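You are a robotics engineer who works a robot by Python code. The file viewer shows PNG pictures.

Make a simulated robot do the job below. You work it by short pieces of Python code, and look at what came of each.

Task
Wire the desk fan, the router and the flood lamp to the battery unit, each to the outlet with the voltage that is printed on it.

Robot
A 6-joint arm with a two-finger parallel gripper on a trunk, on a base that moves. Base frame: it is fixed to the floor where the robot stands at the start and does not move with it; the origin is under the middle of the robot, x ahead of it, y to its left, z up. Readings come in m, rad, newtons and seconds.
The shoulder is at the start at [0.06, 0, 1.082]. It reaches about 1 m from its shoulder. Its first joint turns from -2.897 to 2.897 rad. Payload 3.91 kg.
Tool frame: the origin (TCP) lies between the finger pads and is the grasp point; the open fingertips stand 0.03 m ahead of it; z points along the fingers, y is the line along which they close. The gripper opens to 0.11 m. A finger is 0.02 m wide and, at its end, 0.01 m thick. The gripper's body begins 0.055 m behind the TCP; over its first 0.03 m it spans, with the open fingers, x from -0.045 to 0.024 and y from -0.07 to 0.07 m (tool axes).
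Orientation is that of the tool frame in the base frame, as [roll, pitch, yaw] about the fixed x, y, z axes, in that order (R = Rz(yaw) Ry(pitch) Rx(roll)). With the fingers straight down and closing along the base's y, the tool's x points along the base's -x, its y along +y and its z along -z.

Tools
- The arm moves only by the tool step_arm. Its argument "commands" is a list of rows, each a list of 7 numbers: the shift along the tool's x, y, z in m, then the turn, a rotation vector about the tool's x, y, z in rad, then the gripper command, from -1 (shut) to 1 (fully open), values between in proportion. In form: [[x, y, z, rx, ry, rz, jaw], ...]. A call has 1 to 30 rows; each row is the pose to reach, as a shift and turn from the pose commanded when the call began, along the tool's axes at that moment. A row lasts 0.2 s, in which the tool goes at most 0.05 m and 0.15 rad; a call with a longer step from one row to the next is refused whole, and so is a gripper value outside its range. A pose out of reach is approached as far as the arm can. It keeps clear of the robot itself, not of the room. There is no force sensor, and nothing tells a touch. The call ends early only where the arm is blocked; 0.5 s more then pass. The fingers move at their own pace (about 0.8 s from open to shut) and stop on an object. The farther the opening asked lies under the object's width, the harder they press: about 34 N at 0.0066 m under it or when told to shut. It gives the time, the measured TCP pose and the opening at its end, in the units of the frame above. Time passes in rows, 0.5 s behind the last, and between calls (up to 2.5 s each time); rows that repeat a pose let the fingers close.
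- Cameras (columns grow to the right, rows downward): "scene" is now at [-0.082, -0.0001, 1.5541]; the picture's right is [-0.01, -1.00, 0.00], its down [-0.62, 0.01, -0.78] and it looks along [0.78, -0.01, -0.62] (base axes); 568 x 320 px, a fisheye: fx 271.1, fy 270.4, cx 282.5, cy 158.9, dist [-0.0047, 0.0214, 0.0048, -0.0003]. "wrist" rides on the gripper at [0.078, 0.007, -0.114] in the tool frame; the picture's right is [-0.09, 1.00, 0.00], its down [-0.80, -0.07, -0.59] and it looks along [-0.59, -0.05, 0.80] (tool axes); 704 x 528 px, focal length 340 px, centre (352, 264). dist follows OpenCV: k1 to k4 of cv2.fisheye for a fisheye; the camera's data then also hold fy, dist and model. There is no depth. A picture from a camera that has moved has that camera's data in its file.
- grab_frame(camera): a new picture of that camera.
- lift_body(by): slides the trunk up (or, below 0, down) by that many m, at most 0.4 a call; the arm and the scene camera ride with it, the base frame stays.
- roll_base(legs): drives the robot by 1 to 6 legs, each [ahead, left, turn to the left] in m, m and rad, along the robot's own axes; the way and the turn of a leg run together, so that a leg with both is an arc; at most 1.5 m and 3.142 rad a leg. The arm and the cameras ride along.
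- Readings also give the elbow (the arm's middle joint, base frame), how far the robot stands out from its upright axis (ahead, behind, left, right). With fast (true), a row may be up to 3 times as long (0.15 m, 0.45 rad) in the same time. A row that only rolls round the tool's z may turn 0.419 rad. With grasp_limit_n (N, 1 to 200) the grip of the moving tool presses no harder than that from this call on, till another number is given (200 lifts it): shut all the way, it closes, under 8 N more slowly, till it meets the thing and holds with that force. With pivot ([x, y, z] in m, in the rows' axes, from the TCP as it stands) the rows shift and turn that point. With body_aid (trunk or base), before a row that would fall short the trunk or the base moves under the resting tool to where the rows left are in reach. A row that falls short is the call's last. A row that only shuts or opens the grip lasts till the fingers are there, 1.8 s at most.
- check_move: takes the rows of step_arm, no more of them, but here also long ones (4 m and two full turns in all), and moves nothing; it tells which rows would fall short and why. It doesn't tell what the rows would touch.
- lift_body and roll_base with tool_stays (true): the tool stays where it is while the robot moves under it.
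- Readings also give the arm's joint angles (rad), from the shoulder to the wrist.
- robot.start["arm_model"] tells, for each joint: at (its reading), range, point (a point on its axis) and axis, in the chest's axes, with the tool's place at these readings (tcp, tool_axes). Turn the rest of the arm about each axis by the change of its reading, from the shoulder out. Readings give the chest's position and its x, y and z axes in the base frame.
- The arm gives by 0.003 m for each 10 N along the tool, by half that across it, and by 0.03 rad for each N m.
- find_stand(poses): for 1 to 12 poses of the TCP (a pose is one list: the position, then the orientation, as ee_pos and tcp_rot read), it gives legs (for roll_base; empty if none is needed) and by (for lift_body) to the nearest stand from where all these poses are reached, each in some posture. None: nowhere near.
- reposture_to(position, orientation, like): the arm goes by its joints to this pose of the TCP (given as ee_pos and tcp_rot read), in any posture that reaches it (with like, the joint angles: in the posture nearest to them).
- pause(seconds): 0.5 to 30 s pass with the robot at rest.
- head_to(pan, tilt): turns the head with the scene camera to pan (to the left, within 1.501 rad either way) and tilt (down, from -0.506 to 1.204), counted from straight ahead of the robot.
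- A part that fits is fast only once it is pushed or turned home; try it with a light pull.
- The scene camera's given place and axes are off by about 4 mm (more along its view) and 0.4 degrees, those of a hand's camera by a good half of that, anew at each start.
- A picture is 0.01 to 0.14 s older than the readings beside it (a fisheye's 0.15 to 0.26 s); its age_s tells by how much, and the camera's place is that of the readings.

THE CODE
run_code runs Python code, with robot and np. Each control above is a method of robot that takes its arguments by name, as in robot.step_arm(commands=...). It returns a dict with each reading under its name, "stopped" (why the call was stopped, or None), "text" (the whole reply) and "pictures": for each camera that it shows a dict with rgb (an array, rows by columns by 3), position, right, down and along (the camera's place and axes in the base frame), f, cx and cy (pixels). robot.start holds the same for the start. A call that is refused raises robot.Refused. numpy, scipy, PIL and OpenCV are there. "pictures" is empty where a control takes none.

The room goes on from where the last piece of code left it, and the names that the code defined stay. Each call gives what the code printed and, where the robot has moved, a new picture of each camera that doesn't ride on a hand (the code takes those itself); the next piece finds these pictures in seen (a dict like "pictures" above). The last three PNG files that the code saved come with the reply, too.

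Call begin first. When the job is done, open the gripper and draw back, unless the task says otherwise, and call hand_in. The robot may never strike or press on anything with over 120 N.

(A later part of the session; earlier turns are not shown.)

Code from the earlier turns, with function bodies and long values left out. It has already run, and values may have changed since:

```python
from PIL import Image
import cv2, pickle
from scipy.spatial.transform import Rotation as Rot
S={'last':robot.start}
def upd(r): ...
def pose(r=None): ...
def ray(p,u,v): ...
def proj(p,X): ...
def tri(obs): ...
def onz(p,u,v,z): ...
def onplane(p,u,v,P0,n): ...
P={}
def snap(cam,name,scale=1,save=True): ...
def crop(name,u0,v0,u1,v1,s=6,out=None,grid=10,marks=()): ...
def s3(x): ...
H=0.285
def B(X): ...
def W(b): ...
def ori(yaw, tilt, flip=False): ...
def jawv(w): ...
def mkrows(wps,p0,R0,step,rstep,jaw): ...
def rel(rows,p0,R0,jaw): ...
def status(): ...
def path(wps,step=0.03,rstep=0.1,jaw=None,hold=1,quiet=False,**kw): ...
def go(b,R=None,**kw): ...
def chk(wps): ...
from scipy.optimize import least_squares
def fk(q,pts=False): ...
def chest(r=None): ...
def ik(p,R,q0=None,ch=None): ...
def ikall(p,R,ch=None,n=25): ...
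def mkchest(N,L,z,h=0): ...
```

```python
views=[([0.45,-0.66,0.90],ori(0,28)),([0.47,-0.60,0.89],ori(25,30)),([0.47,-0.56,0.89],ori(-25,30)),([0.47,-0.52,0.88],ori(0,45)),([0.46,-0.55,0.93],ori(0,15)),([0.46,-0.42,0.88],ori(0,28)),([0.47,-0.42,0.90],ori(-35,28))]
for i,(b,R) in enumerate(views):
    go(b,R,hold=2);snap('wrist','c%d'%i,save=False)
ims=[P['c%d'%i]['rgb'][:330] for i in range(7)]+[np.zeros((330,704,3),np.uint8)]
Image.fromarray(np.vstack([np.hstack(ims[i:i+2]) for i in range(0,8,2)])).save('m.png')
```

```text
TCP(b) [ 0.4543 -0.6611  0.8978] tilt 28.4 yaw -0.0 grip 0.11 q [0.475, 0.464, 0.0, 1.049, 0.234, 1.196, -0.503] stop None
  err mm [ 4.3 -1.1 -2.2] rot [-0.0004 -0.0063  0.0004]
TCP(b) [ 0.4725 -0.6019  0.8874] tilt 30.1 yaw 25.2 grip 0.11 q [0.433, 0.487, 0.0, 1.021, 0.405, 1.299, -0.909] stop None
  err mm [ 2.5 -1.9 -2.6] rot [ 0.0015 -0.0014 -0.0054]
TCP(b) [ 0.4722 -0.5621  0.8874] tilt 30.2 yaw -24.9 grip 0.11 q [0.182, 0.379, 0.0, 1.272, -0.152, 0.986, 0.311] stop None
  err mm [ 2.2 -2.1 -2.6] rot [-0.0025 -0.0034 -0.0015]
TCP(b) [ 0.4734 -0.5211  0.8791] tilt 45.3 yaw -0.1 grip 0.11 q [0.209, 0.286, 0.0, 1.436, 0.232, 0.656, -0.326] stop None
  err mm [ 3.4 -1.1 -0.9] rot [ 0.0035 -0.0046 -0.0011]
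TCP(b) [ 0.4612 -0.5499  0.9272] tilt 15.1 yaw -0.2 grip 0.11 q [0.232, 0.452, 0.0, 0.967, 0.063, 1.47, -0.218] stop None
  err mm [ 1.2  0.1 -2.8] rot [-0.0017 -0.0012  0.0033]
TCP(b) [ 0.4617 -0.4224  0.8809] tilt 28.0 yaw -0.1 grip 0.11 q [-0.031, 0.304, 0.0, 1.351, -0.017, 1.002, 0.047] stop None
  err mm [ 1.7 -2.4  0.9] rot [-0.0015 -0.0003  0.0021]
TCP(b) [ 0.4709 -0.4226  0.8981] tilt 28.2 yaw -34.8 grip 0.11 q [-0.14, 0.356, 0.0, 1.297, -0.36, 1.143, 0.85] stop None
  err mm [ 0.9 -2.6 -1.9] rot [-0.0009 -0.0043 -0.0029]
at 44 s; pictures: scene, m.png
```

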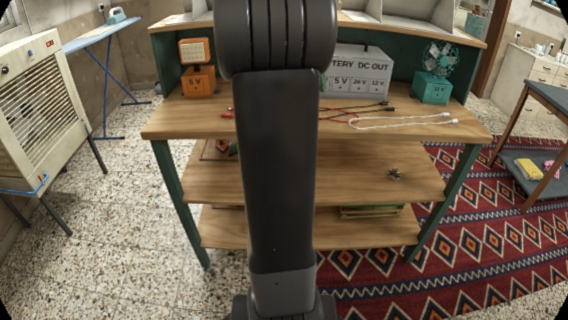

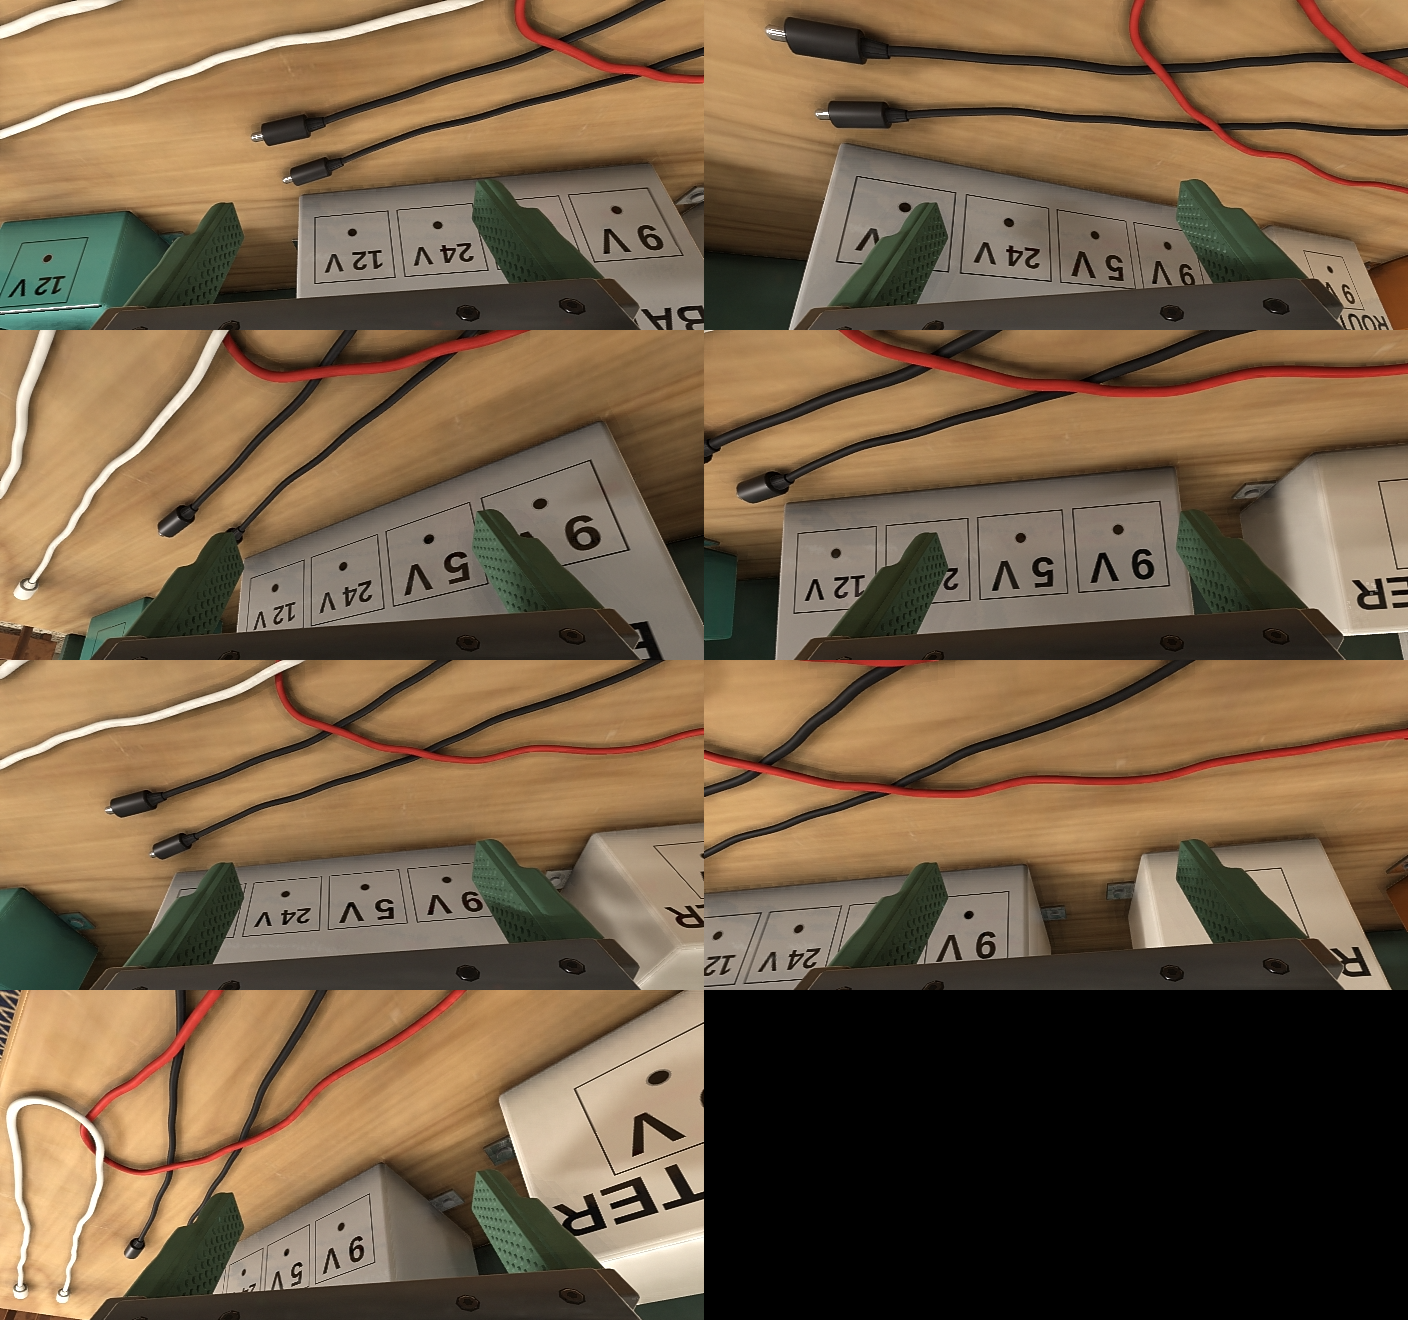

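```python
from scipy import ndimage as ndi
def blob(p,u,v,rad=13):
    g=p['rgb'].astype(float).mean(2)
    u0,v0=int(round(u))-rad,int(round(v))-rad
    u0=max(u0,0);v0=max(v0,0)
    w=g[v0:v0+2*rad+1,u0:u0+2*rad+1]
    k=6;w=cv2.resize(w,None,fx=k,fy=k,interpolation=cv2.INTER_CUBIC)
    cy,cx=int((v-v0+.5)*k),int((u-u0+.5)*k)
    dark=np.percentile(w[max(cy-18,0):cy+18,max(cx-18,0):cx+18],15);bg=np.percentile(w,65)
    lab,n=ndi.label(w<(dark+bg)/2)
    best=min(range(1,n+1),key=lambda i:np.min(np.hypot(*(np.argwhere(lab==i)-[cy,cx]).T))+(50 if (lab==i).sum()<200 else 0))
    m=ndi.binary_fill_holes(lab==best);pts=np.argwhere(m)
    c=pts.mean(0);ev=np.sqrt(np.linalg.eigvalsh(np.cov(pts.T)))*4/k
    return (c[1]+.5)/k-.5+u0,(c[0]+.5)/k-.5+v0,ev
raw={'c0':{'b12':(352,232),'b24':(437,225),'b9':(617,210),'fan':(47,258)},
'c1':{'b12':(200,207),'b24':(305,222),'b5':(391,235),'b9':(463,246),'rou':(626,271)},
'c2':{'b12':(275,258),'b24':(343,236),'b5':(429,209),'b9':(540,173)},
'c3':{'b12':(132,223),'b5':(317,207),'b9':(414,199)},
'c4':{'b24':(286,234),'b5':(365,227),'b9':(447,220)},
'c5':{'b12':(15,276),'b24':(95,269),'b9':(265,255)},
'c6':{'b5':(287,262),'b9':(341,237),'rou':(658,87)},
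'w2':{'b5':(49,216),'b9':(124,210),'rou':(364,188),'lamp':(673,160)},
'w3':{'rou':(84,217),'lamp':(361,192)},
'w4':{'b12':(244,201),'b24':(324,194),'b5':(406,187)},
'w5':{'fan':(338,195),'b12':(673,164)}}
OBS=[]
for k,d in raw.items():
    for n,(u,v) in d.items():
        a,b,ev=blob(P[k],u,v);OBS.append((k,n,a,b,ev))
names=sorted({o[1] for o in OBS})
X0={}
for n in names:
    X,res=tri([(P[o[0]],o[2],o[3]) for o in OBS if o[1]==n]);X0[n]=X
    print(n,B(X),np.array(res).tolist())
    print('   dia mm',[round(o[4][1]*((X-P[o[0]]['position'])@P[o[0]]['along'])/340.2*1000,1) for o in OBS if o[1]==n])
for k in raw:
    p=P[k];t,R=p['tcp'];print(k,R.T@(p['position']-t),R.T@p['along'],R.T@p['right'])
```

```text
b12 [ 0.5396 -0.6655  0.8365] [[-0.8, -0.1], [1.4, 0.5], [0.5, -1.4], [-1.7, 0.7], [-0.7, -0.0], [1.1, 1.3], [-0.7, -0.4]]
   dia mm [np.float64(6.3), np.float64(7.0), np.float64(6.6), np.float64(6.6), np.float64(7.6), np.float64(6.4), np.float64(7.4)]
b24 [ 0.5393 -0.6057  0.8363] [[-1.2, -0.1], [0.7, 0.6], [0.3, -1.4], [-0.6, -0.5], [-0.5, -0.0], [0.9, 1.4]]
   dia mm [np.float64(6.6), np.float64(6.5), np.float64(6.5), np.float64(6.7), np.float64(7.3), np.float64(6.4)]
b5 [ 0.5404 -0.5456  0.8355] [[-0.5, 0.9], [1.0, -1.2], [-0.5, 0.4], [-0.7, 0.5], [-1.6, -1.2], [1.1, -1.0], [0.7, 1.8]]
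   dia mm [np.float64(6.5), np.float64(6.7), np.float64(6.5), np.float64(6.5), np.float64(6.5), np.float64(7.0), np.float64(6.5)]
b9 [ 0.539 -0.485  0.836] [[-1.5, 0.4], [0.2, 1.2], [1.1, -1.1], [0.3, 1.0], [-0.6, 0.3], [0.7, 0.5], [-2.1, -1.2], [0.9, -0.8]]
   dia mm [np.float64(7.5), np.float64(6.7), np.float64(7.6), np.float64(6.6), np.float64(6.8), np.float64(6.5), np.float64(6.5), np.float64(6.8)]
fan [ 0.5442 -0.8964  0.8359] [[0.0, 0.3], [0.0, -0.3]]
   dia mm [np.float64(7.0), np.float64(6.2)]
lamp [ 0.5351 -0.0951  0.8361] [[-0.1, 1.1], [-0.1, -1.0]]
   dia mm [np.float64(7.3), np.float64(6.2)]
rou [ 0.5372 -0.3048  0.8363] [[-0.7, 1.8], [-1.7, -1.6], [0.9, 0.3], [-0.8, -1.3]]
   dia mm [np.float64(7.6), np.float64(9.5), np.float64(6.8), np.float64(7.3)]
c0 [ 0.078   0.0066 -0.1134] [-0.59   -0.0499  0.8058] [-0.0886  0.9961 -0.0032]
c1 [ 0.0779  0.007  -0.1134] [-0.5916 -0.0522  0.8046] [-0.0865  0.9963  0.0012]
c2 [ 0.0776  0.0051 -0.1134] [-0.5929 -0.0517  0.8036] [-0.0877  0.9962 -0.0006]
c3 [ 0.0792  0.0068 -0.1128] [-0.592  -0.0519  0.8043] [-0.0885  0.9961 -0.0008]
c4 [ 0.0776  0.0066 -0.1127] [-0.5929 -0.0516  0.8037] [-0.0879  0.9961 -0.0009]
c5 [ 0.0782  0.0073 -0.112 ] [-0.5916 -0.0522  0.8045] [-0.0873  0.9962  0.0003]
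c6 [ 0.0768  0.009  -0.1117] [-0.5925 -0.0531  0.8038] [-0.0895  0.9961  0.    ]
w2 [ 0.0794  0.0068 -0.1129] [-0.5919 -0.0498  0.8044] [-0.0859  0.9963 -0.0017]
w3 [ 0.0776  0.0069 -0.1134] [-0.592  -0.0495  0.8045] [-0.0865  0.9962 -0.0023]
w4 [ 0.0791  0.0059 -0.1123] [-0.5902 -0.0513  0.8056] [-0.0867  0.9962 -0.0001]
w5 [ 0.0777  0.005  -0.1133] [-0.5921 -0.0506  0.8043] [-0.0867  0.9963 -0.0011]
at 44 s; pictures: none, as the robot has not moved
```

```python
def test(tag,X,name='t'):
    p=snap('wrist',name,save=False);t,R=pose()
    uv=proj(p,X);a,b,ev=blob(p,*uv)
    c,C=chest();f,A=fk(np.array(S['last']['joint angles']))
    print(tag,'tcp',B(t),'fk',B(c+C@f),'cam',B(p['position']),'px %.2f %.2f'%(a,b),'res',(np.array([a,b])-uv).round(2))
go([0.47,-0.485,0.88],ori(0,28),hold=2,quiet=True);test('arr',X0['b9'])
for i in range(3):
    upd(robot.pause(seconds=1));test('pause',X0['b9'])
for d in [(0,.001,0),(0,.002,0),(0,.003,0),(0,.002,0),(0,.001,0),(0,0,0),(0,0,.001),(0,0,.002),(0,0,.003),(0,0,.002),(0,0,.001),(0,0,0)]:
    go(np.array([0.47,-0.485,0.88])+d,hold=2,quiet=True);test(str(d),X0['b9'])
```

```text
arr tcp [ 0.4713 -0.4857  0.877 ] fk [ 0.4713 -0.4877  0.8781] cam [ 0.3502 -0.4795  0.9396] px 359.12 243.74 res [-0.79 -0.36]
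pause tcp [ 0.4712 -0.4856  0.877 ] fk [ 0.4709 -0.4878  0.8792] cam [ 0.3502 -0.4793  0.9397] px 359.22 243.69 res [-0.88 -0.35]
pause tcp [ 0.4712 -0.4856  0.877 ] fk [ 0.4709 -0.4878  0.8792] cam [ 0.3502 -0.4792  0.9397] px 359.22 243.71 res [-0.73 -0.32]
pause tcp [ 0.4712 -0.4856  0.877 ] fk [ 0.4709 -0.4878  0.8792] cam [ 0.3502 -0.4792  0.9397] px 359.22 243.71 res [-0.73 -0.35]
(0, 0.001, 0) tcp [ 0.472  -0.4859  0.8775] fk [ 0.4713 -0.486   0.8793] cam [ 0.3503 -0.4775  0.9405] px 357.65 243.54 res [0.61 0.8 ]
(0, 0.002, 0) tcp [ 0.4707 -0.4834  0.8763] fk [ 0.4701 -0.4849  0.8783] cam [ 0.3489 -0.4771  0.9403] px 355.47 245.22 res [-0.99  0.73]
(0, 0.003, 0) tcp [ 0.4717 -0.4832  0.8778] fk [ 0.4704 -0.4837  0.8784] cam [ 0.3495 -0.4761  0.9414] px 353.98 245.06 res [-0.39  2.67]
(0, 0.002, 0) tcp [ 0.4729 -0.4839  0.8784] fk [ 0.4713 -0.4845  0.8792] cam [ 0.3504 -0.4759  0.9418] px 354.95 242.93 res [0.45 1.54]
(0, 0.001, 0) tcp [ 0.4712 -0.4866  0.8793] fk [ 0.4701 -0.4858  0.8793] cam [ 0.349  -0.4774  0.9416] px 356.65 243.21 res [0.03 0.06]
(0, 0, 0) tcp [ 0.4713 -0.4853  0.8785] fk [ 0.4701 -0.4869  0.88  ] cam [ 0.3496 -0.479   0.9408] px 358.32 242.82 res [-0.7  -0.28]
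(0, 0, 0.001) tcp [ 0.4724 -0.4858  0.8796] fk [ 0.4707 -0.4877  0.8797] cam [ 0.3503 -0.479   0.9416] px 359.39 242.31 res [-0.32  0.74]
(0, 0, 0.002) tcp [ 0.4724 -0.4859  0.8805] fk [ 0.4701 -0.4876  0.881 ] cam [ 0.35   -0.4788  0.9434] px 359.35 240.52 res [-0.01  1.36]
(0, 0, 0.003) tcp [ 0.4718 -0.487   0.8819] fk [ 0.4707 -0.488   0.8833] cam [ 0.3499 -0.4793  0.9454] px 359.26 237.95 res [-0.23  1.02]
(0, 0, 0.002) tcp [ 0.4721 -0.4874  0.8806] fk [ 0.4704 -0.4876  0.8824] cam [ 0.3498 -0.4792  0.9435] px 359.44 238.98 res [0.46 0.11]
(0, 0, 0.001) tcp [ 0.471  -0.4879  0.8798] fk [ 0.4709 -0.4877  0.8808] cam [ 0.3499 -0.4798  0.9419] px 359.63 240.64 res [-0.52 -0.31]
(0, 0, 0) tcp [ 0.4727 -0.4876  0.8773] fk [ 0.4709 -0.4878  0.8779] cam [ 0.35   -0.4795  0.941 ] px 359.85 243.20 res [-0.22  1.04]
at 57 s; pictures: scene
```

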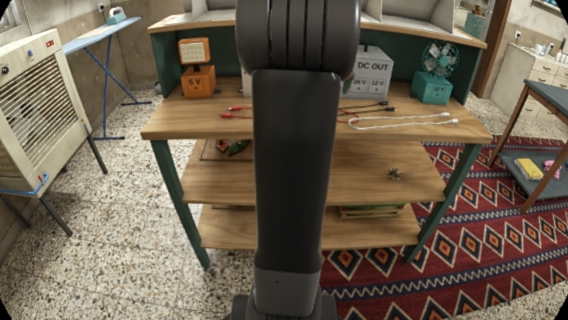

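```python
go([0.44,-0.485,0.90],ori(0,10),hold=1,quiet=True)
for w in (0.11,0.06,0.03,0.0):
    go([0.44,-0.485,0.90],jaw=jawv(w),hold=6,grasp_limit_n=40);snap('wrist','f%d'%(w*1000),save=False)
ims=[cv2.resize(P['f%d'%w]['rgb'][150:330,170:570],None,fx=4,fy=4,interpolation=cv2.INTER_CUBIC) for w in (110,60,30,0)]
Image.fromarray(np.vstack(ims[:2])).save('m.png');Image.fromarray(np.vstack(ims[2:])).save('m2.png')
```

```text
TCP(b) [ 0.4424 -0.4873  0.8977] tilt 10.2 yaw -0.1 grip 0.11 q [0.105, 0.407, 0.0, 1.107, 0.023, 1.456, -0.094] stop None
  err mm [ 2.4 -2.3 -2.3] rot [-0.0013 -0.0035  0.0014]
TCP(b) [ 0.4427 -0.4875  0.8973] tilt 9.9 yaw -0.2 grip 0.0599 q [0.103, 0.41, 0.0, 1.103, 0.019, 1.463, -0.093] stop None
  err mm [ 2.7 -2.5 -2.7] rot [0.0012 0.0015 0.0034]
TCP(b) [ 0.4438 -0.4861  0.8975] tilt 9.9 yaw -0.2 grip 0.0301 q [0.103, 0.41, 0.0, 1.103, 0.017, 1.461, -0.093] stop None
  err mm [ 3.8 -1.1 -2.5] rot [0.0022 0.0015 0.0034]
TCP(b) [ 0.4439 -0.4856  0.8976] tilt 10.0 yaw -0.1 grip 0.0001 q [0.101, 0.408, 0.0, 1.103, 0.017, 1.459, -0.093] stop None
  err mm [ 3.9 -0.6 -2.4] rot [0.0048 0.0005 0.0014]
at 66 s; pictures: scene, m.png, m2.png
```

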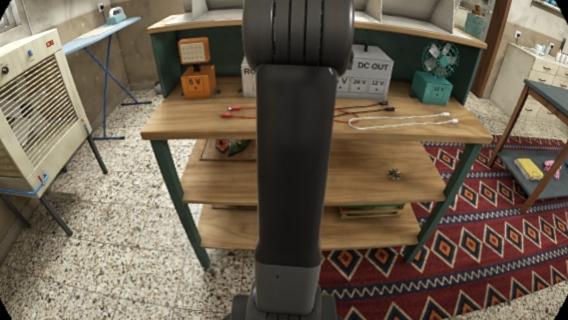

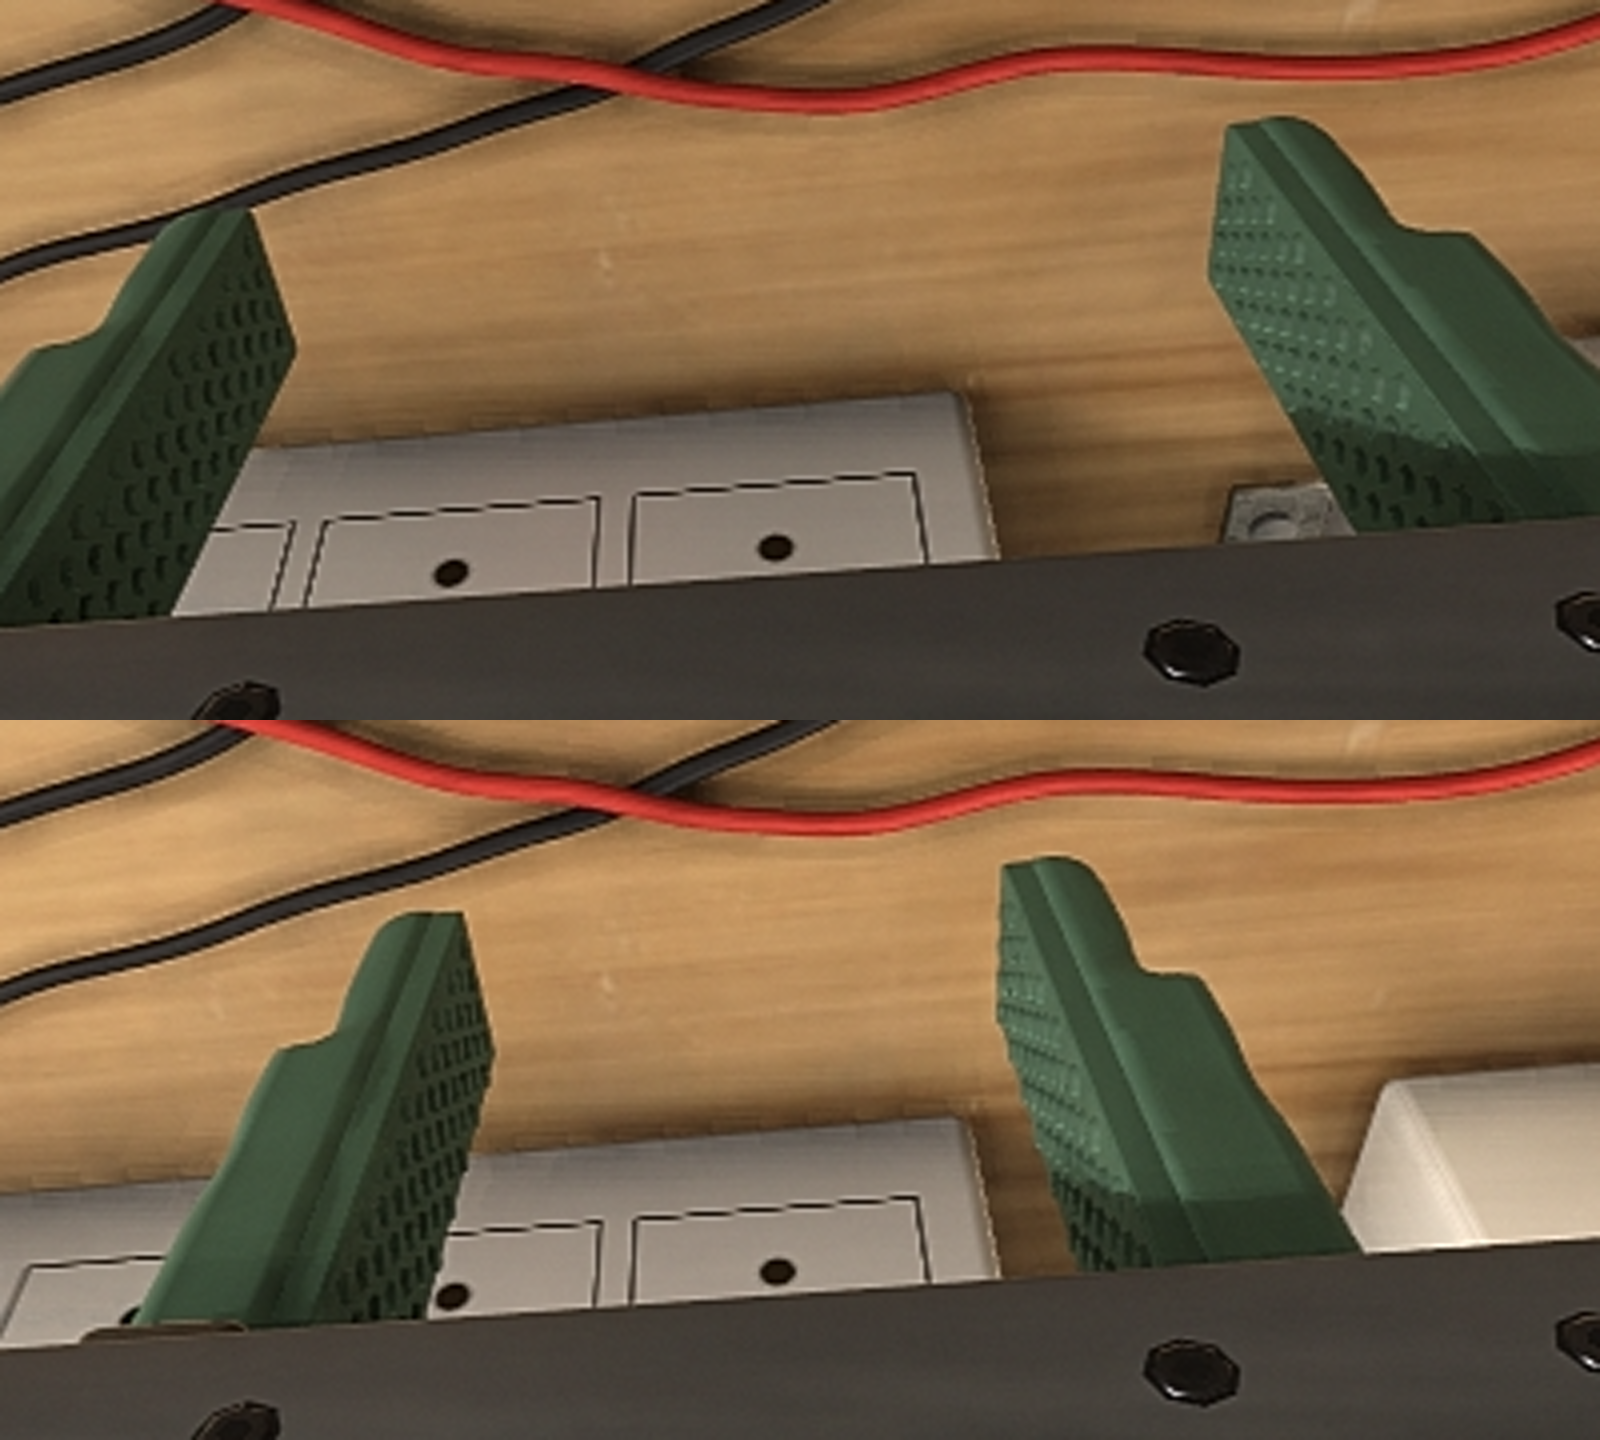

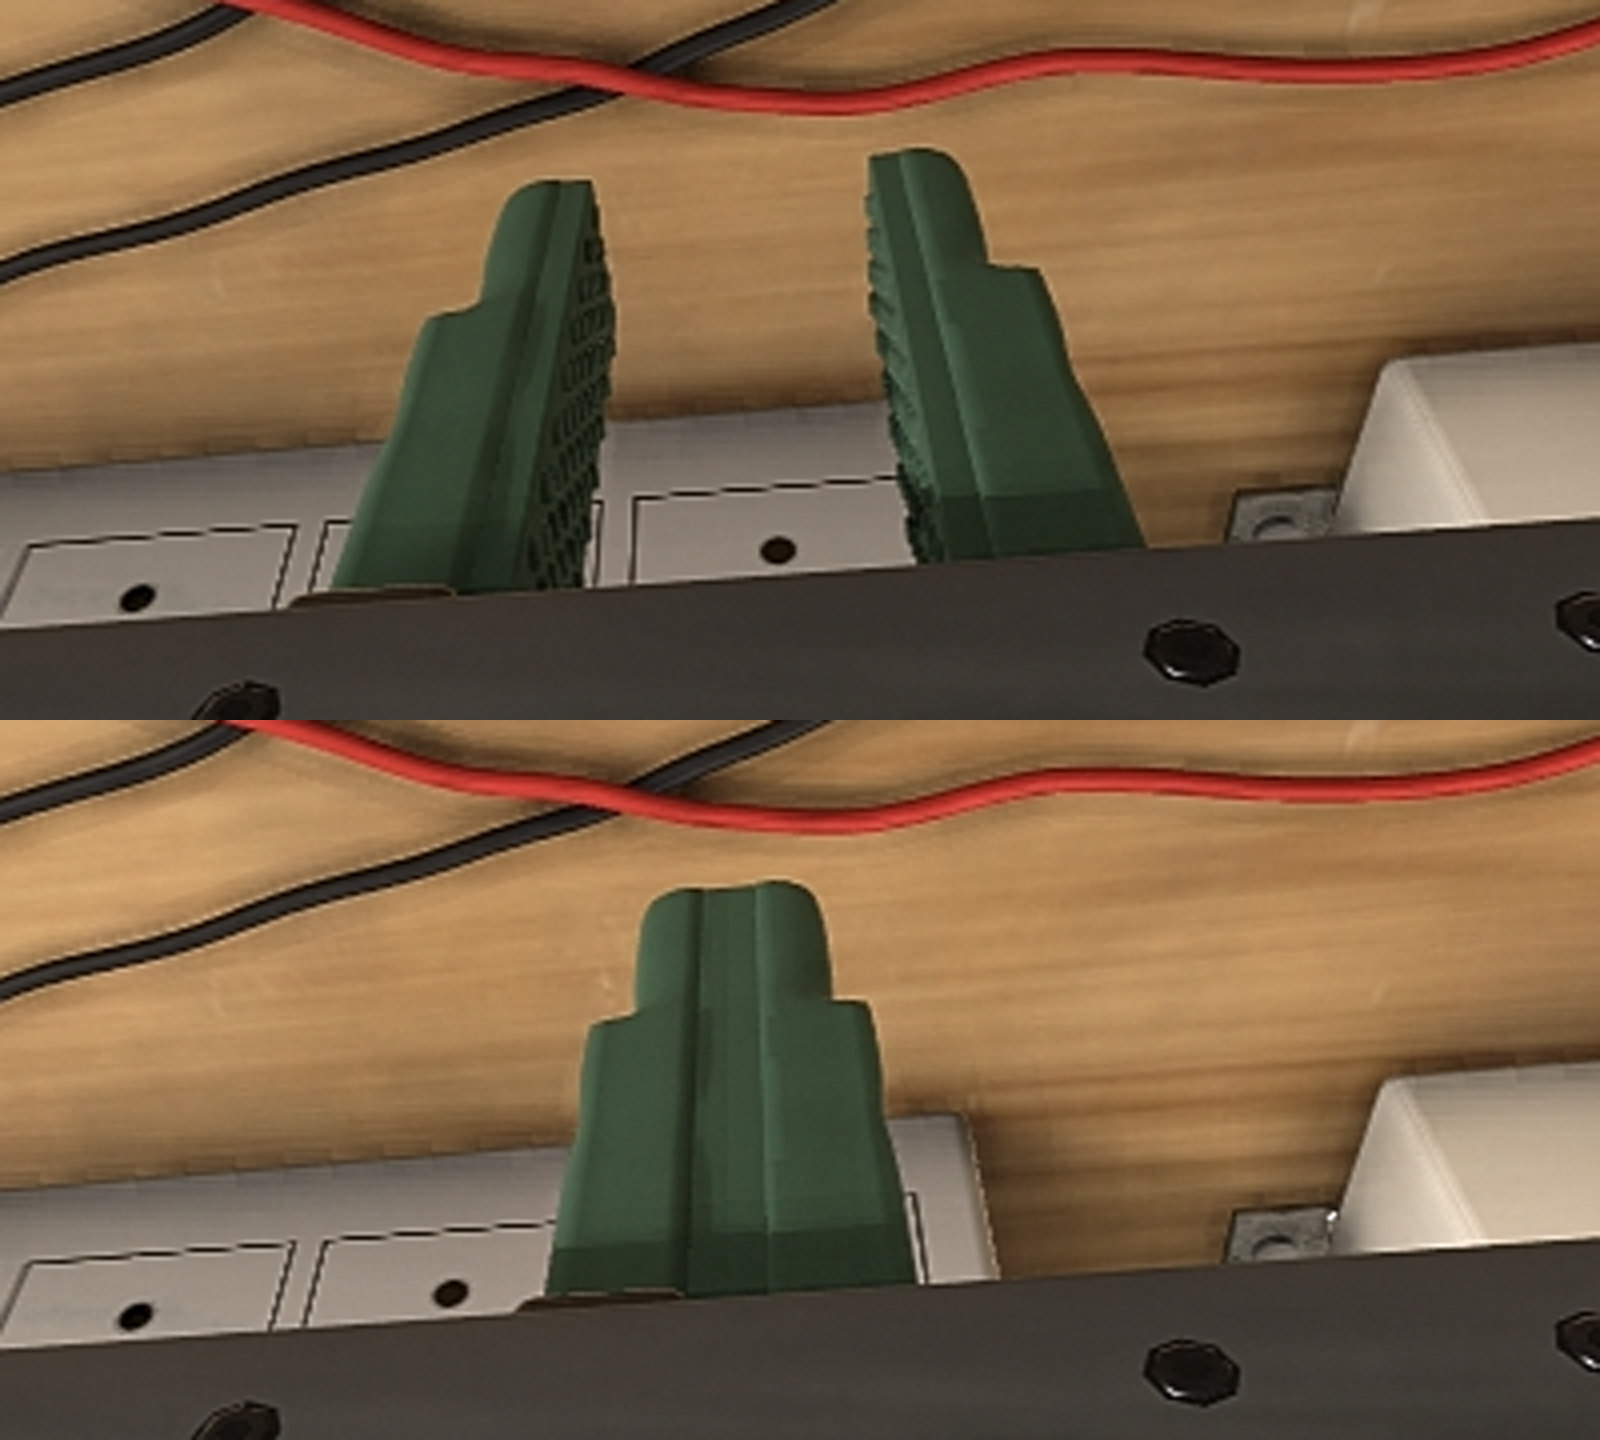

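```python
ks=list(raw)
CP=np.mean([P[k]['tcp'][1].T@(P[k]['position']-P[k]['tcp'][0]) for k in ks],0)
CR=Rot.from_matrix([P[k]['tcp'][1].T@np.stack([P[k]['right'],P[k]['down'],P[k]['along']],1) for k in ks]).mean().as_matrix()
print(CP,CR)
def tcam(off=(0,0,0)):
    return dict(position=CP+off,right=CR[:,0],down=CR[:,1],along=CR[:,2],f=340.2,cx=352.,cy=264.)
def c4(x,y):return 170+(x+.5)/4-.5,150+(y%720+.5)/4-.5
near=[(-.055,248,208),(.055,1228,125),(-.03,461,912),(.03,1003,866),(-.015,591,181),(.015,870,156)]
far=[(-.055,297,350),(.055,1208,275),(-.03,495,1055),(.03,997,1015)]
for l in (near,far):
    print(tri([(tcam(np.array([0,-y,0])),*c4(a,b)) for y,a,b in l]))
# bundle
def camof(p,e,pe=None):
    Rc=np.stack([p['right'],p['down'],p['along']],1);Rt=Rc@CR.T
    pos=p['position']+Rt@e[:3];Rc=Rc@Rot.from_rotvec(e[3:6]).as_matrix()
    if pe is not None: pos=pos+pe[:3];Rc=Rc@Rot.from_rotvec(pe[3:]).as_matrix()
    return dict(position=pos,right=Rc[:,0],down=Rc[:,1],along=Rc[:,2],f=340.2,cx=351.5,cy=263.5)
def f(x):
    e=x[:6];Xs=x[6:6+3*len(names)].reshape(-1,3);pe=x[6+3*len(names):].reshape(-1,6)
    r=[(proj(camof(P[k],e,pe[ks.index(k)]),Xs[names.index(n)])-[a,b])/0.25 for k,n,a,b,ev in OBS]
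    return np.r_[np.ravel(r),e[:3]/.002,e[3:]/.003,np.ravel(pe[:,:3])/.0005,np.ravel(pe[:,3:])/.0015]
s=least_squares(f,np.r_[np.zeros(6),np.ravel([X0[n] for n in names]),np.zeros(6*len(ks))],x_scale=.001)
print(s.cost,s.x[:6],np.sqrt(np.diag(np.linalg.inv(s.jac.T@s.jac)))[:6])
for i,n in enumerate(names):print(n,B(s.x[6+3*i:9+3*i]))
```

```text
[ 0.0781  0.0066 -0.1128] [[-0.0874 -0.8013 -0.5918]
 [ 0.9962 -0.0708 -0.0513]
 [-0.0008 -0.594   0.8044]]
(array([0.0143, 0.0011, 0.0279]), [array([-0.6,  0. ]), array([0.9, 0.5]), array([ 0.5, -0.5]), array([-0.5,  0. ]), array([ 1.1, -0.4]), array([-1.4,  0.3])])
(array([-0.0049,  0.0012,  0.0288]), [array([-0.5, -0.4]), array([0.2, 0.9]), array([ 0.6, -0.5]), array([-0.4, -0. ])])
12.027610555760452 [-0.0015 -0.0014 -0.0004 -0.0002 -0.0029  0.0018] [0.001  0.0008 0.0012 0.0019 0.0013 0.0011]
b12 [ 0.5408 -0.6673  0.8381]
b24 [ 0.5404 -0.6073  0.8379]
b5 [ 0.5405 -0.5473  0.8376]
b9 [ 0.54   -0.487   0.8376]
fan [ 0.5441 -0.8981  0.8377]
lamp [ 0.5364 -0.0969  0.8375]
rou [ 0.5384 -0.3069  0.8375]
at 66 s; pictures: none, as the robot has not moved
```

```python
ECAL=s.x[:6].copy();SK={n:s.x[6+3*i:9+3*i].copy() for i,n in enumerate(names)}
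PE={k:s.x[6+3*len(names):].reshape(-1,6)[i] for i,k in enumerate(ks)}
for k,p in P.items():
    if 'model' not in p and 'cal' not in p:
        p.update(camof(p,ECAL,PE.get(k)));p['cal']=1
CPc=CP+ECAL[:3];CRc=CR@Rot.from_rotvec(ECAL[3:]).as_matrix()
def tcam(off=(0,0,0)):
    return dict(position=CPc+off,right=CRc[:,0],down=CRc[:,1],along=CRc[:,2],f=340.2,cx=351.5,cy=263.5)
for l in (near,far):
    print(tri([(tcam(np.array([0,-y,0])),*c4(a,b)) for y,a,b in l])[0])
def snap(cam,name,scale=1,save=True):
    p=dict(robot.grab_frame(camera=cam)['pictures'][cam]);P[name]=p
    if cam=='wrist':
        p.update(camof(p,ECAL));p['cal']=1
        Rt=np.stack([p['right'],p['down'],p['along']],1)@CRc.T
        p['tcp']=(p['position']-Rt@CPc,Rt)
    if save:
        im=Image.fromarray(p['rgb'])
        if scale!=1: im=im.resize((int(im.width*scale),int(im.height*scale)),Image.LANCZOS)
        im.save(name+'.png')
    return p
crop('c0',240,100,370,200,10,'a');crop('c1',50,5,220,140,8,'b');crop('c4',95,120,225,210,10,'c')
```

```text
[ 0.0126 -0.0005  0.0274]
[-0.0067 -0.0004  0.0283]
at 66 s; pictures: a.png, b.png, c.png
```

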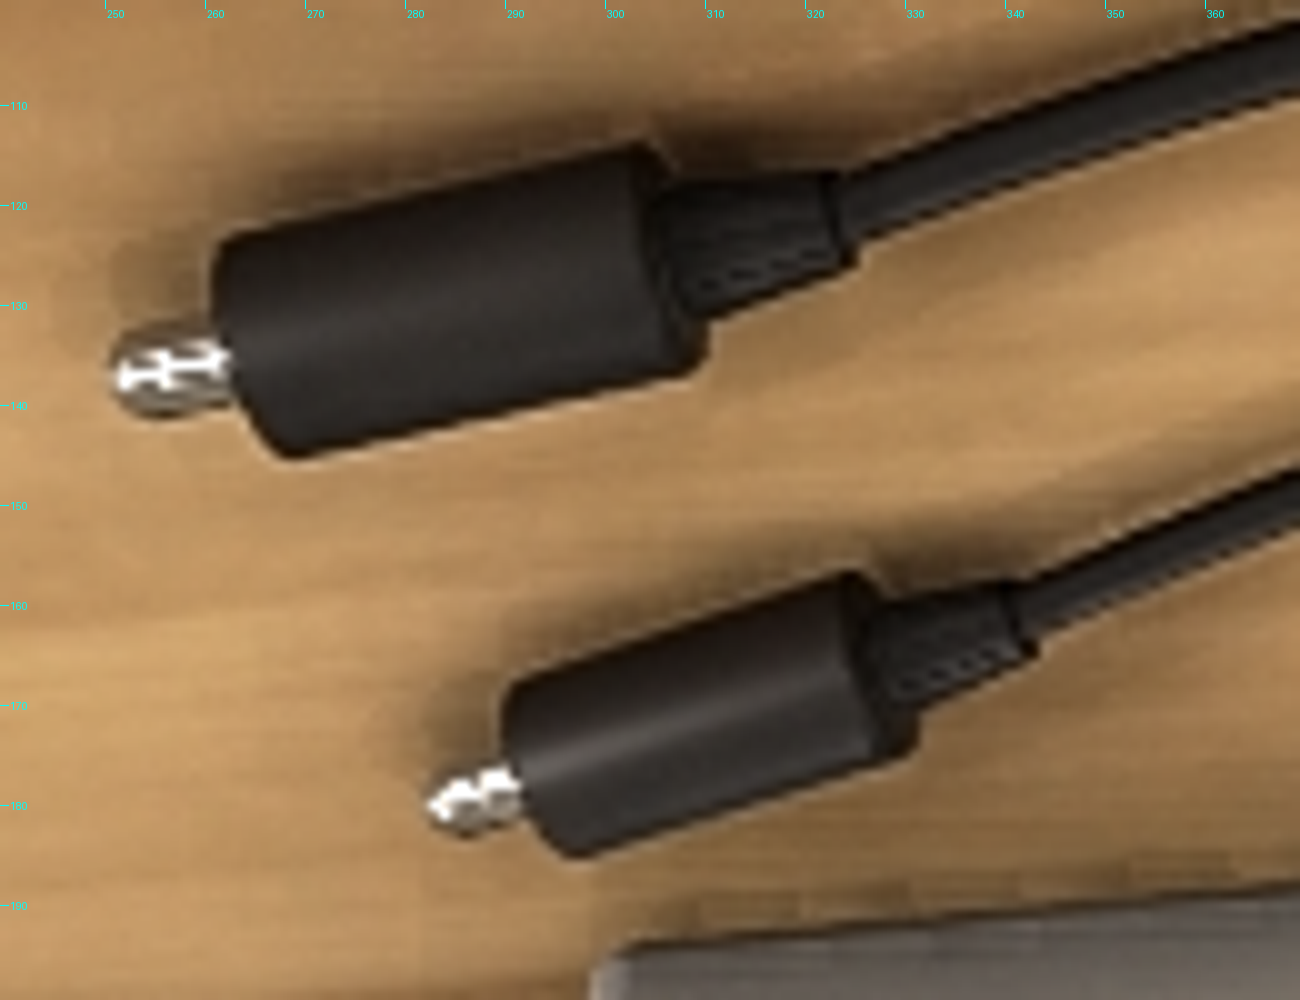

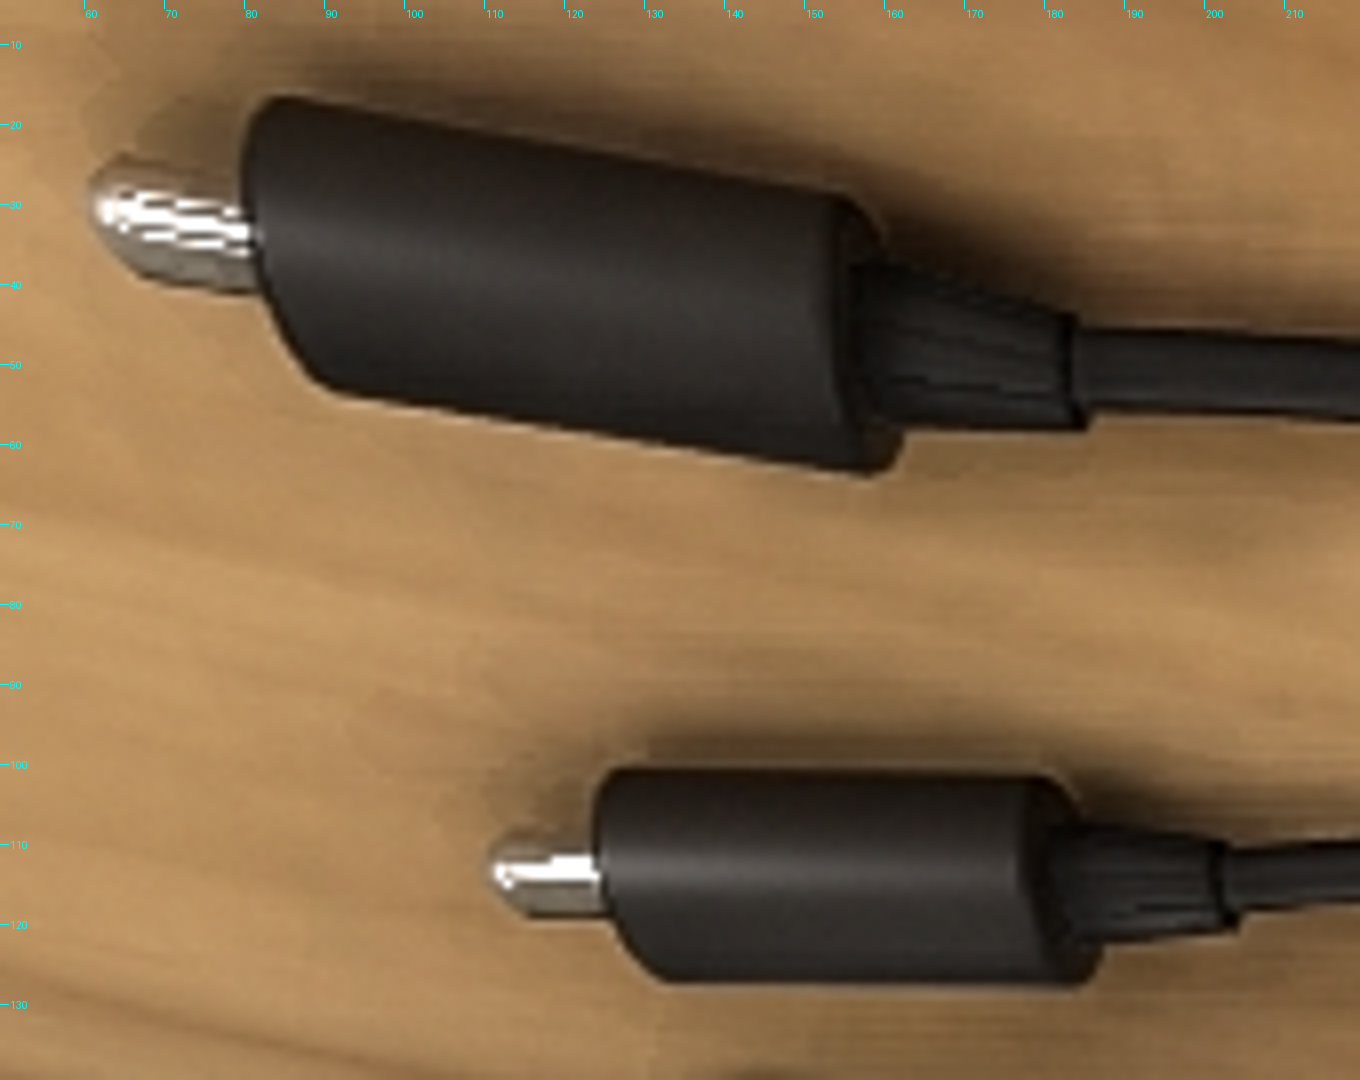

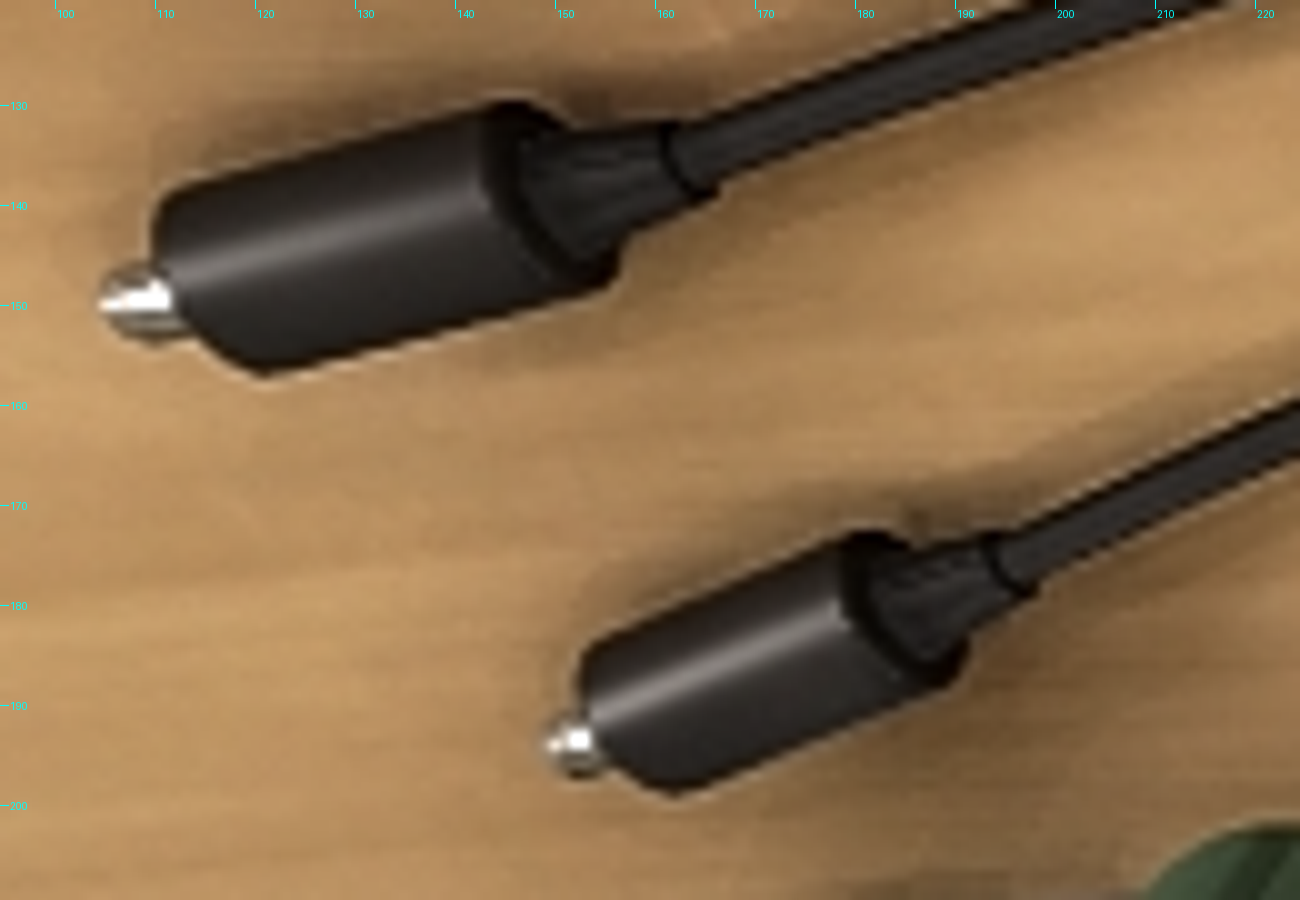

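```python
def ca(x,y):return P['c0'],240+x/10-.5,100+y/10-.5
def cb(x,y):return P['c1'],50+x/8-.5,5+y/8-.5
def cc(x,y):return P['c4'],95+x/10-.5,120+y/10-.5
for n,o in dict(o_tip=[ca(157,370),cb(150,215),cc(147,300)],o_rear=[ca(665,258),cb(862,335),cc(548,195)],o_rel=[ca(842,220),cb(1075,370),cc(688,162)],
   i_tip=[ca(465,800),cb(533,875),cc(578,745)],i_rear=[ca(880,665),cb(1062,880),cc(900,610)],i_rel=[ca(1022,620),cb(1225,884),cc(1010,565)]).items():
    X,res=tri(o);print(n,B(X),np.array(res).tolist())
print('bat corner R',B(onplane(P['c0'],300,195,W([0.5405,0,0]),W([1,0,0]))),B(onplane(P['c1'],140,143,W([0.5405,0,0]),W([1,0,0]))))
print('bat corner L',B(onplane(P['c2'],603,91,W([0.540,0,0]),W([1,0,0]))),B(onplane(P['c3'],473,137,W([0.540,0,0]),W([1,0,0]))))
print('bat top',B(onplane(P['w5'],690,311,W([0.540,0,0]),W([1,0,0]))))
print('router top',B(onplane(P['w2'],370,283,W([0.538,0,0]),W([1,0,0]))))
```

```text
o_tip [ 0.4778 -0.7182  0.8051] [[-0.2, -0.1], [0.5, -0.0], [-0.1, 0.1]]
o_rear [ 0.473  -0.6866  0.8052] [[0.2, -0.1], [-0.4, -0.1], [0.0, 0.1]]
o_rel [ 0.4719 -0.6764  0.8048] [[-0.1, -0.2], [0.1, 0.2], [0.0, -0.0]]
i_tip [ 0.5178 -0.71    0.8053] [[-0.2, -0.0], [0.3, 0.1], [0.0, -0.0]]
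i_rear [ 0.5082 -0.6794  0.8051] [[0.0, -0.1], [-0.2, 0.3], [0.1, -0.2]]
i_rel [ 0.5054 -0.6696  0.805 ] [[-0.1, -0.1], [0.0, 0.2], [0.0, -0.1]]
bat corner R [ 0.5405 -0.7051  0.8022] [ 0.5405 -0.7037  0.8022]
bat corner L [ 0.54   -0.4487  0.8013] [ 0.54   -0.4474  0.8008]
bat top [ 0.54   -0.6916  0.9382]
router top [ 0.538  -0.3071  0.9086]
at 66 s; pictures: none, as the robot has not moved
```

```python
from scipy.spatial import ConvexHull
DIM=dict(rb=0.0067,Lb=0.025,rp=0.00275,Lp=0.0097,Lr=0.0105,r1=0.0042,r2=0.0028)
def frame(a):
    a=a/np.linalg.norm(a);u=np.cross(a,[0.01,0.02,1.]) if abs(a[2])<.9 else np.cross(a,[0,1.,0]);u/=np.linalg.norm(u);return a,u,np.cross(a,u)
TH=np.linspace(0,2*np.pi,72,endpoint=False)
def parts(F,a,D=None):
    D=D or DIM;a,u,v=frame(a)
    def circ(s,r):return F+s*a+r*(np.cos(TH)[:,None]*u+np.sin(TH)[:,None]*v)
    ch=0.0005
    body=np.vstack([circ(0,D['rb']-ch),circ(-ch,D['rb']),circ(-D['Lb']+ch,D['rb']),circ(-D['Lb'],D['rb']-ch)])
    pin=np.vstack([circ(0,D['rp'])]+[circ(D['Lp']-D['rp']+D['rp']*np.sin(t),D['rp']*np.cos(t)+1e-6) for t in np.linspace(0,np.pi/2,6)])
    rel_=np.vstack([circ(-D['Lb'],D['r1']),circ(-D['Lb']-D['Lr'],D['r2'])])
    return body,pin,rel_,circ(-D['Lb'],D['rb']-ch)
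def hulls(p,F,a,D=None):
    out=[]
    for q in parts(F,a,D)[:3]:
        uv=proj(p,q);out.append(uv[ConvexHull(uv).vertices])
    return out
def sd(h,pts):
    e=np.roll(h,-1,0)-h;n=np.stack([e[:,1],-e[:,0]],1);n/=np.linalg.norm(n,axis=1)[:,None]+1e-12
    return np.max(np.einsum('pkd,kd->pk',pts[:,None]-h[None],n),1)
def samples(h,ds=1.0):
    hh=np.vstack([h,h[:1]]);s=np.r_[0,np.cumsum(np.linalg.norm(np.diff(hh,axis=0),axis=1))]
    t=np.arange(0,s[-1],ds);f=lambda t:np.stack([np.interp(t%s[-1],s,hh[:,i]) for i in (0,1)],1)
    e=f(t+.5)-f(t-.5);n=np.stack([e[:,1],-e[:,0]],1);n/=np.linalg.norm(n,axis=1)[:,None]
    return f(t),n
def edges(p,F,a,D,rng,use=(0,1),thr=6):
    hs=hulls(p,F,a,D);img=np.sqrt(p['rgb'].astype(float))*16;out=[]
    for i in use:
        pts,n=samples(hs[i]);ok=np.ones(len(pts),bool)
        for j in range(3):
            if j!=i: ok&=sd(hs[j],pts)>1.5
        ok&=(pts[:,0]>3)&(pts[:,0]<700)&(pts[:,1]>3)
        pts,n=pts[ok],n[ok]
        if not len(pts):continue
        t=np.arange(-rng-.5,rng+.51,.25);q=pts[:,None]+n[:,None]*t[None,:,None]
        val=np.stack([ndi.map_coordinates(img[...,c],[q[...,1],q[...,0]],order=1,mode='nearest') for c in range(3)],-1)
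        g=np.linalg.norm(val[:,4:]-val[:,:-4],axis=2);tt=t[2:-2]
        g=ndi.gaussian_filter1d(g,1.5,axis=1,mode='nearest')
        k=g.argmax(1);good=(g.max(1)>thr)&(k>0)&(k<len(tt)-1)
        out.append((i,(pts+n*tt[k][:,None])[good],np.minimum(g.max(1)[good]/40,1)))
    return out
def ax(yaw,pitch=0):
    y=np.radians(yaw)+H;t=np.radians(pitch);return np.array([np.cos(y)*np.cos(t),np.sin(y)*np.cos(t),np.sin(t)])
def fitplug(ps,x0,mk,sig,rngs=(3,2,1.5,1.2),use=(0,1),prior=None):
    x=np.array(x0,float);sig=np.array(sig,float);xp=x.copy() if prior is None else np.array(prior,float)
    for rng in rngs:
        E=[edges(p,*mk(x),rng,use) for p in ps]
        def f(z):
            xx=xp+z*sig;r=[]
            for p,e in zip(ps,E):
                hs=hulls(p,*mk(xx))
                r+=[sd(hs[i],pts)*w/0.6 for i,pts,w in e if len(pts)]
            r=np.concatenate(r);r=np.sign(r)*np.sqrt(0.3*np.log1p(r*r/0.3))
            return np.r_[r,z]
        s_=least_squares(f,(x-xp)/sig,diff_step=None,x_scale=1.0,max_nfev=25);x=xp+s_.x*sig
    cov=np.linalg.inv(s_.jac.T@s_.jac)
    return x,np.sqrt(np.diag(cov))*sig,s_.cost/len(s_.fun)
def overlay(p,plugs,s=8,m=25,out=None,marks=()):
    uv=np.vstack([np.vstack(hulls(p,*pl)) for pl in plugs]+[np.array(marks).reshape(-1,2)])
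    u0,v0=np.maximum(uv.min(0)-m,0).astype(int);u1,v1=np.minimum(uv.max(0)+m,[704,528]).astype(int)
    im=cv2.resize(p['rgb'][v0:v1,u0:u1],None,fx=s,fy=s,interpolation=cv2.INTER_CUBIC)
    T=lambda q:np.round((q-[u0,v0]+.5)*s-.5).astype(np.int32)
    for pl in plugs:
        for h in hulls(p,*pl)+[proj(p,parts(*pl)[3])]:
            pts,_=samples(h,1.5)
            for q in T(pts):cv2.circle(im,tuple(map(int,q)),1,(0,255,255),-1)
    for q in marks:cv2.drawMarker(im,tuple(map(int,T(np.array(q)))),(255,0,255),cv2.MARKER_CROSS,14,1)
    if out:Image.fromarray(im).save(out+'.png')
    return im
def hcat(ims,out):
    h=max(i.shape[0] for i in ims)
    Image.fromarray(np.hstack([np.pad(i,((0,h-i.shape[0]),(0,6),(0,0))) for i in ims])).save(out+'.png')
def mk(x):
    D=dict(DIM);D.update(rb=x[5],Lb=x[6],Lp=x[7],rp=x[8]);return W(x[:3]),ax(x[3],x[4]),D
ims=[];RES=[]
for x0 in ([0.4767,-0.7113,0.805,-81.4,0],[0.5157,-0.7033,0.805,-72.6,0]):
    x,sg,c=fitplug([P[k] for k in ('c0','c1','c4','w4','w5')],x0+[.0067,.025,.0097,.00275],mk,[.002,.002,.002,3,3,.001,.002,.002,.001])
    print(x.round(5).tolist(),sg,c);RES.append(x)
hcat([overlay(P[k],[mk(x) for x in RES],s=5,m=10) for k in ('c0','c1','c4')],'m')
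```

```text
[0.47744, -0.71187, 0.80469, -80.79751, -0.94603, 0.00631, 0.026, 0.00939, 0.00271] [0.0001 0.0001 0.0001 0.3644 0.4822 0.     0.0001 0.0001 0.0001] 0.06920048084330555
[0.51642, -0.70398, 0.80472, -72.59578, 0.4466, 0.0063, 0.02598, 0.00861, 0.00259] [0.0001 0.0001 0.0001 0.4527 0.4721 0.     0.0001 0.0002 0.0001] 0.053564994973024325
at 66 s; pictures: m.png
```

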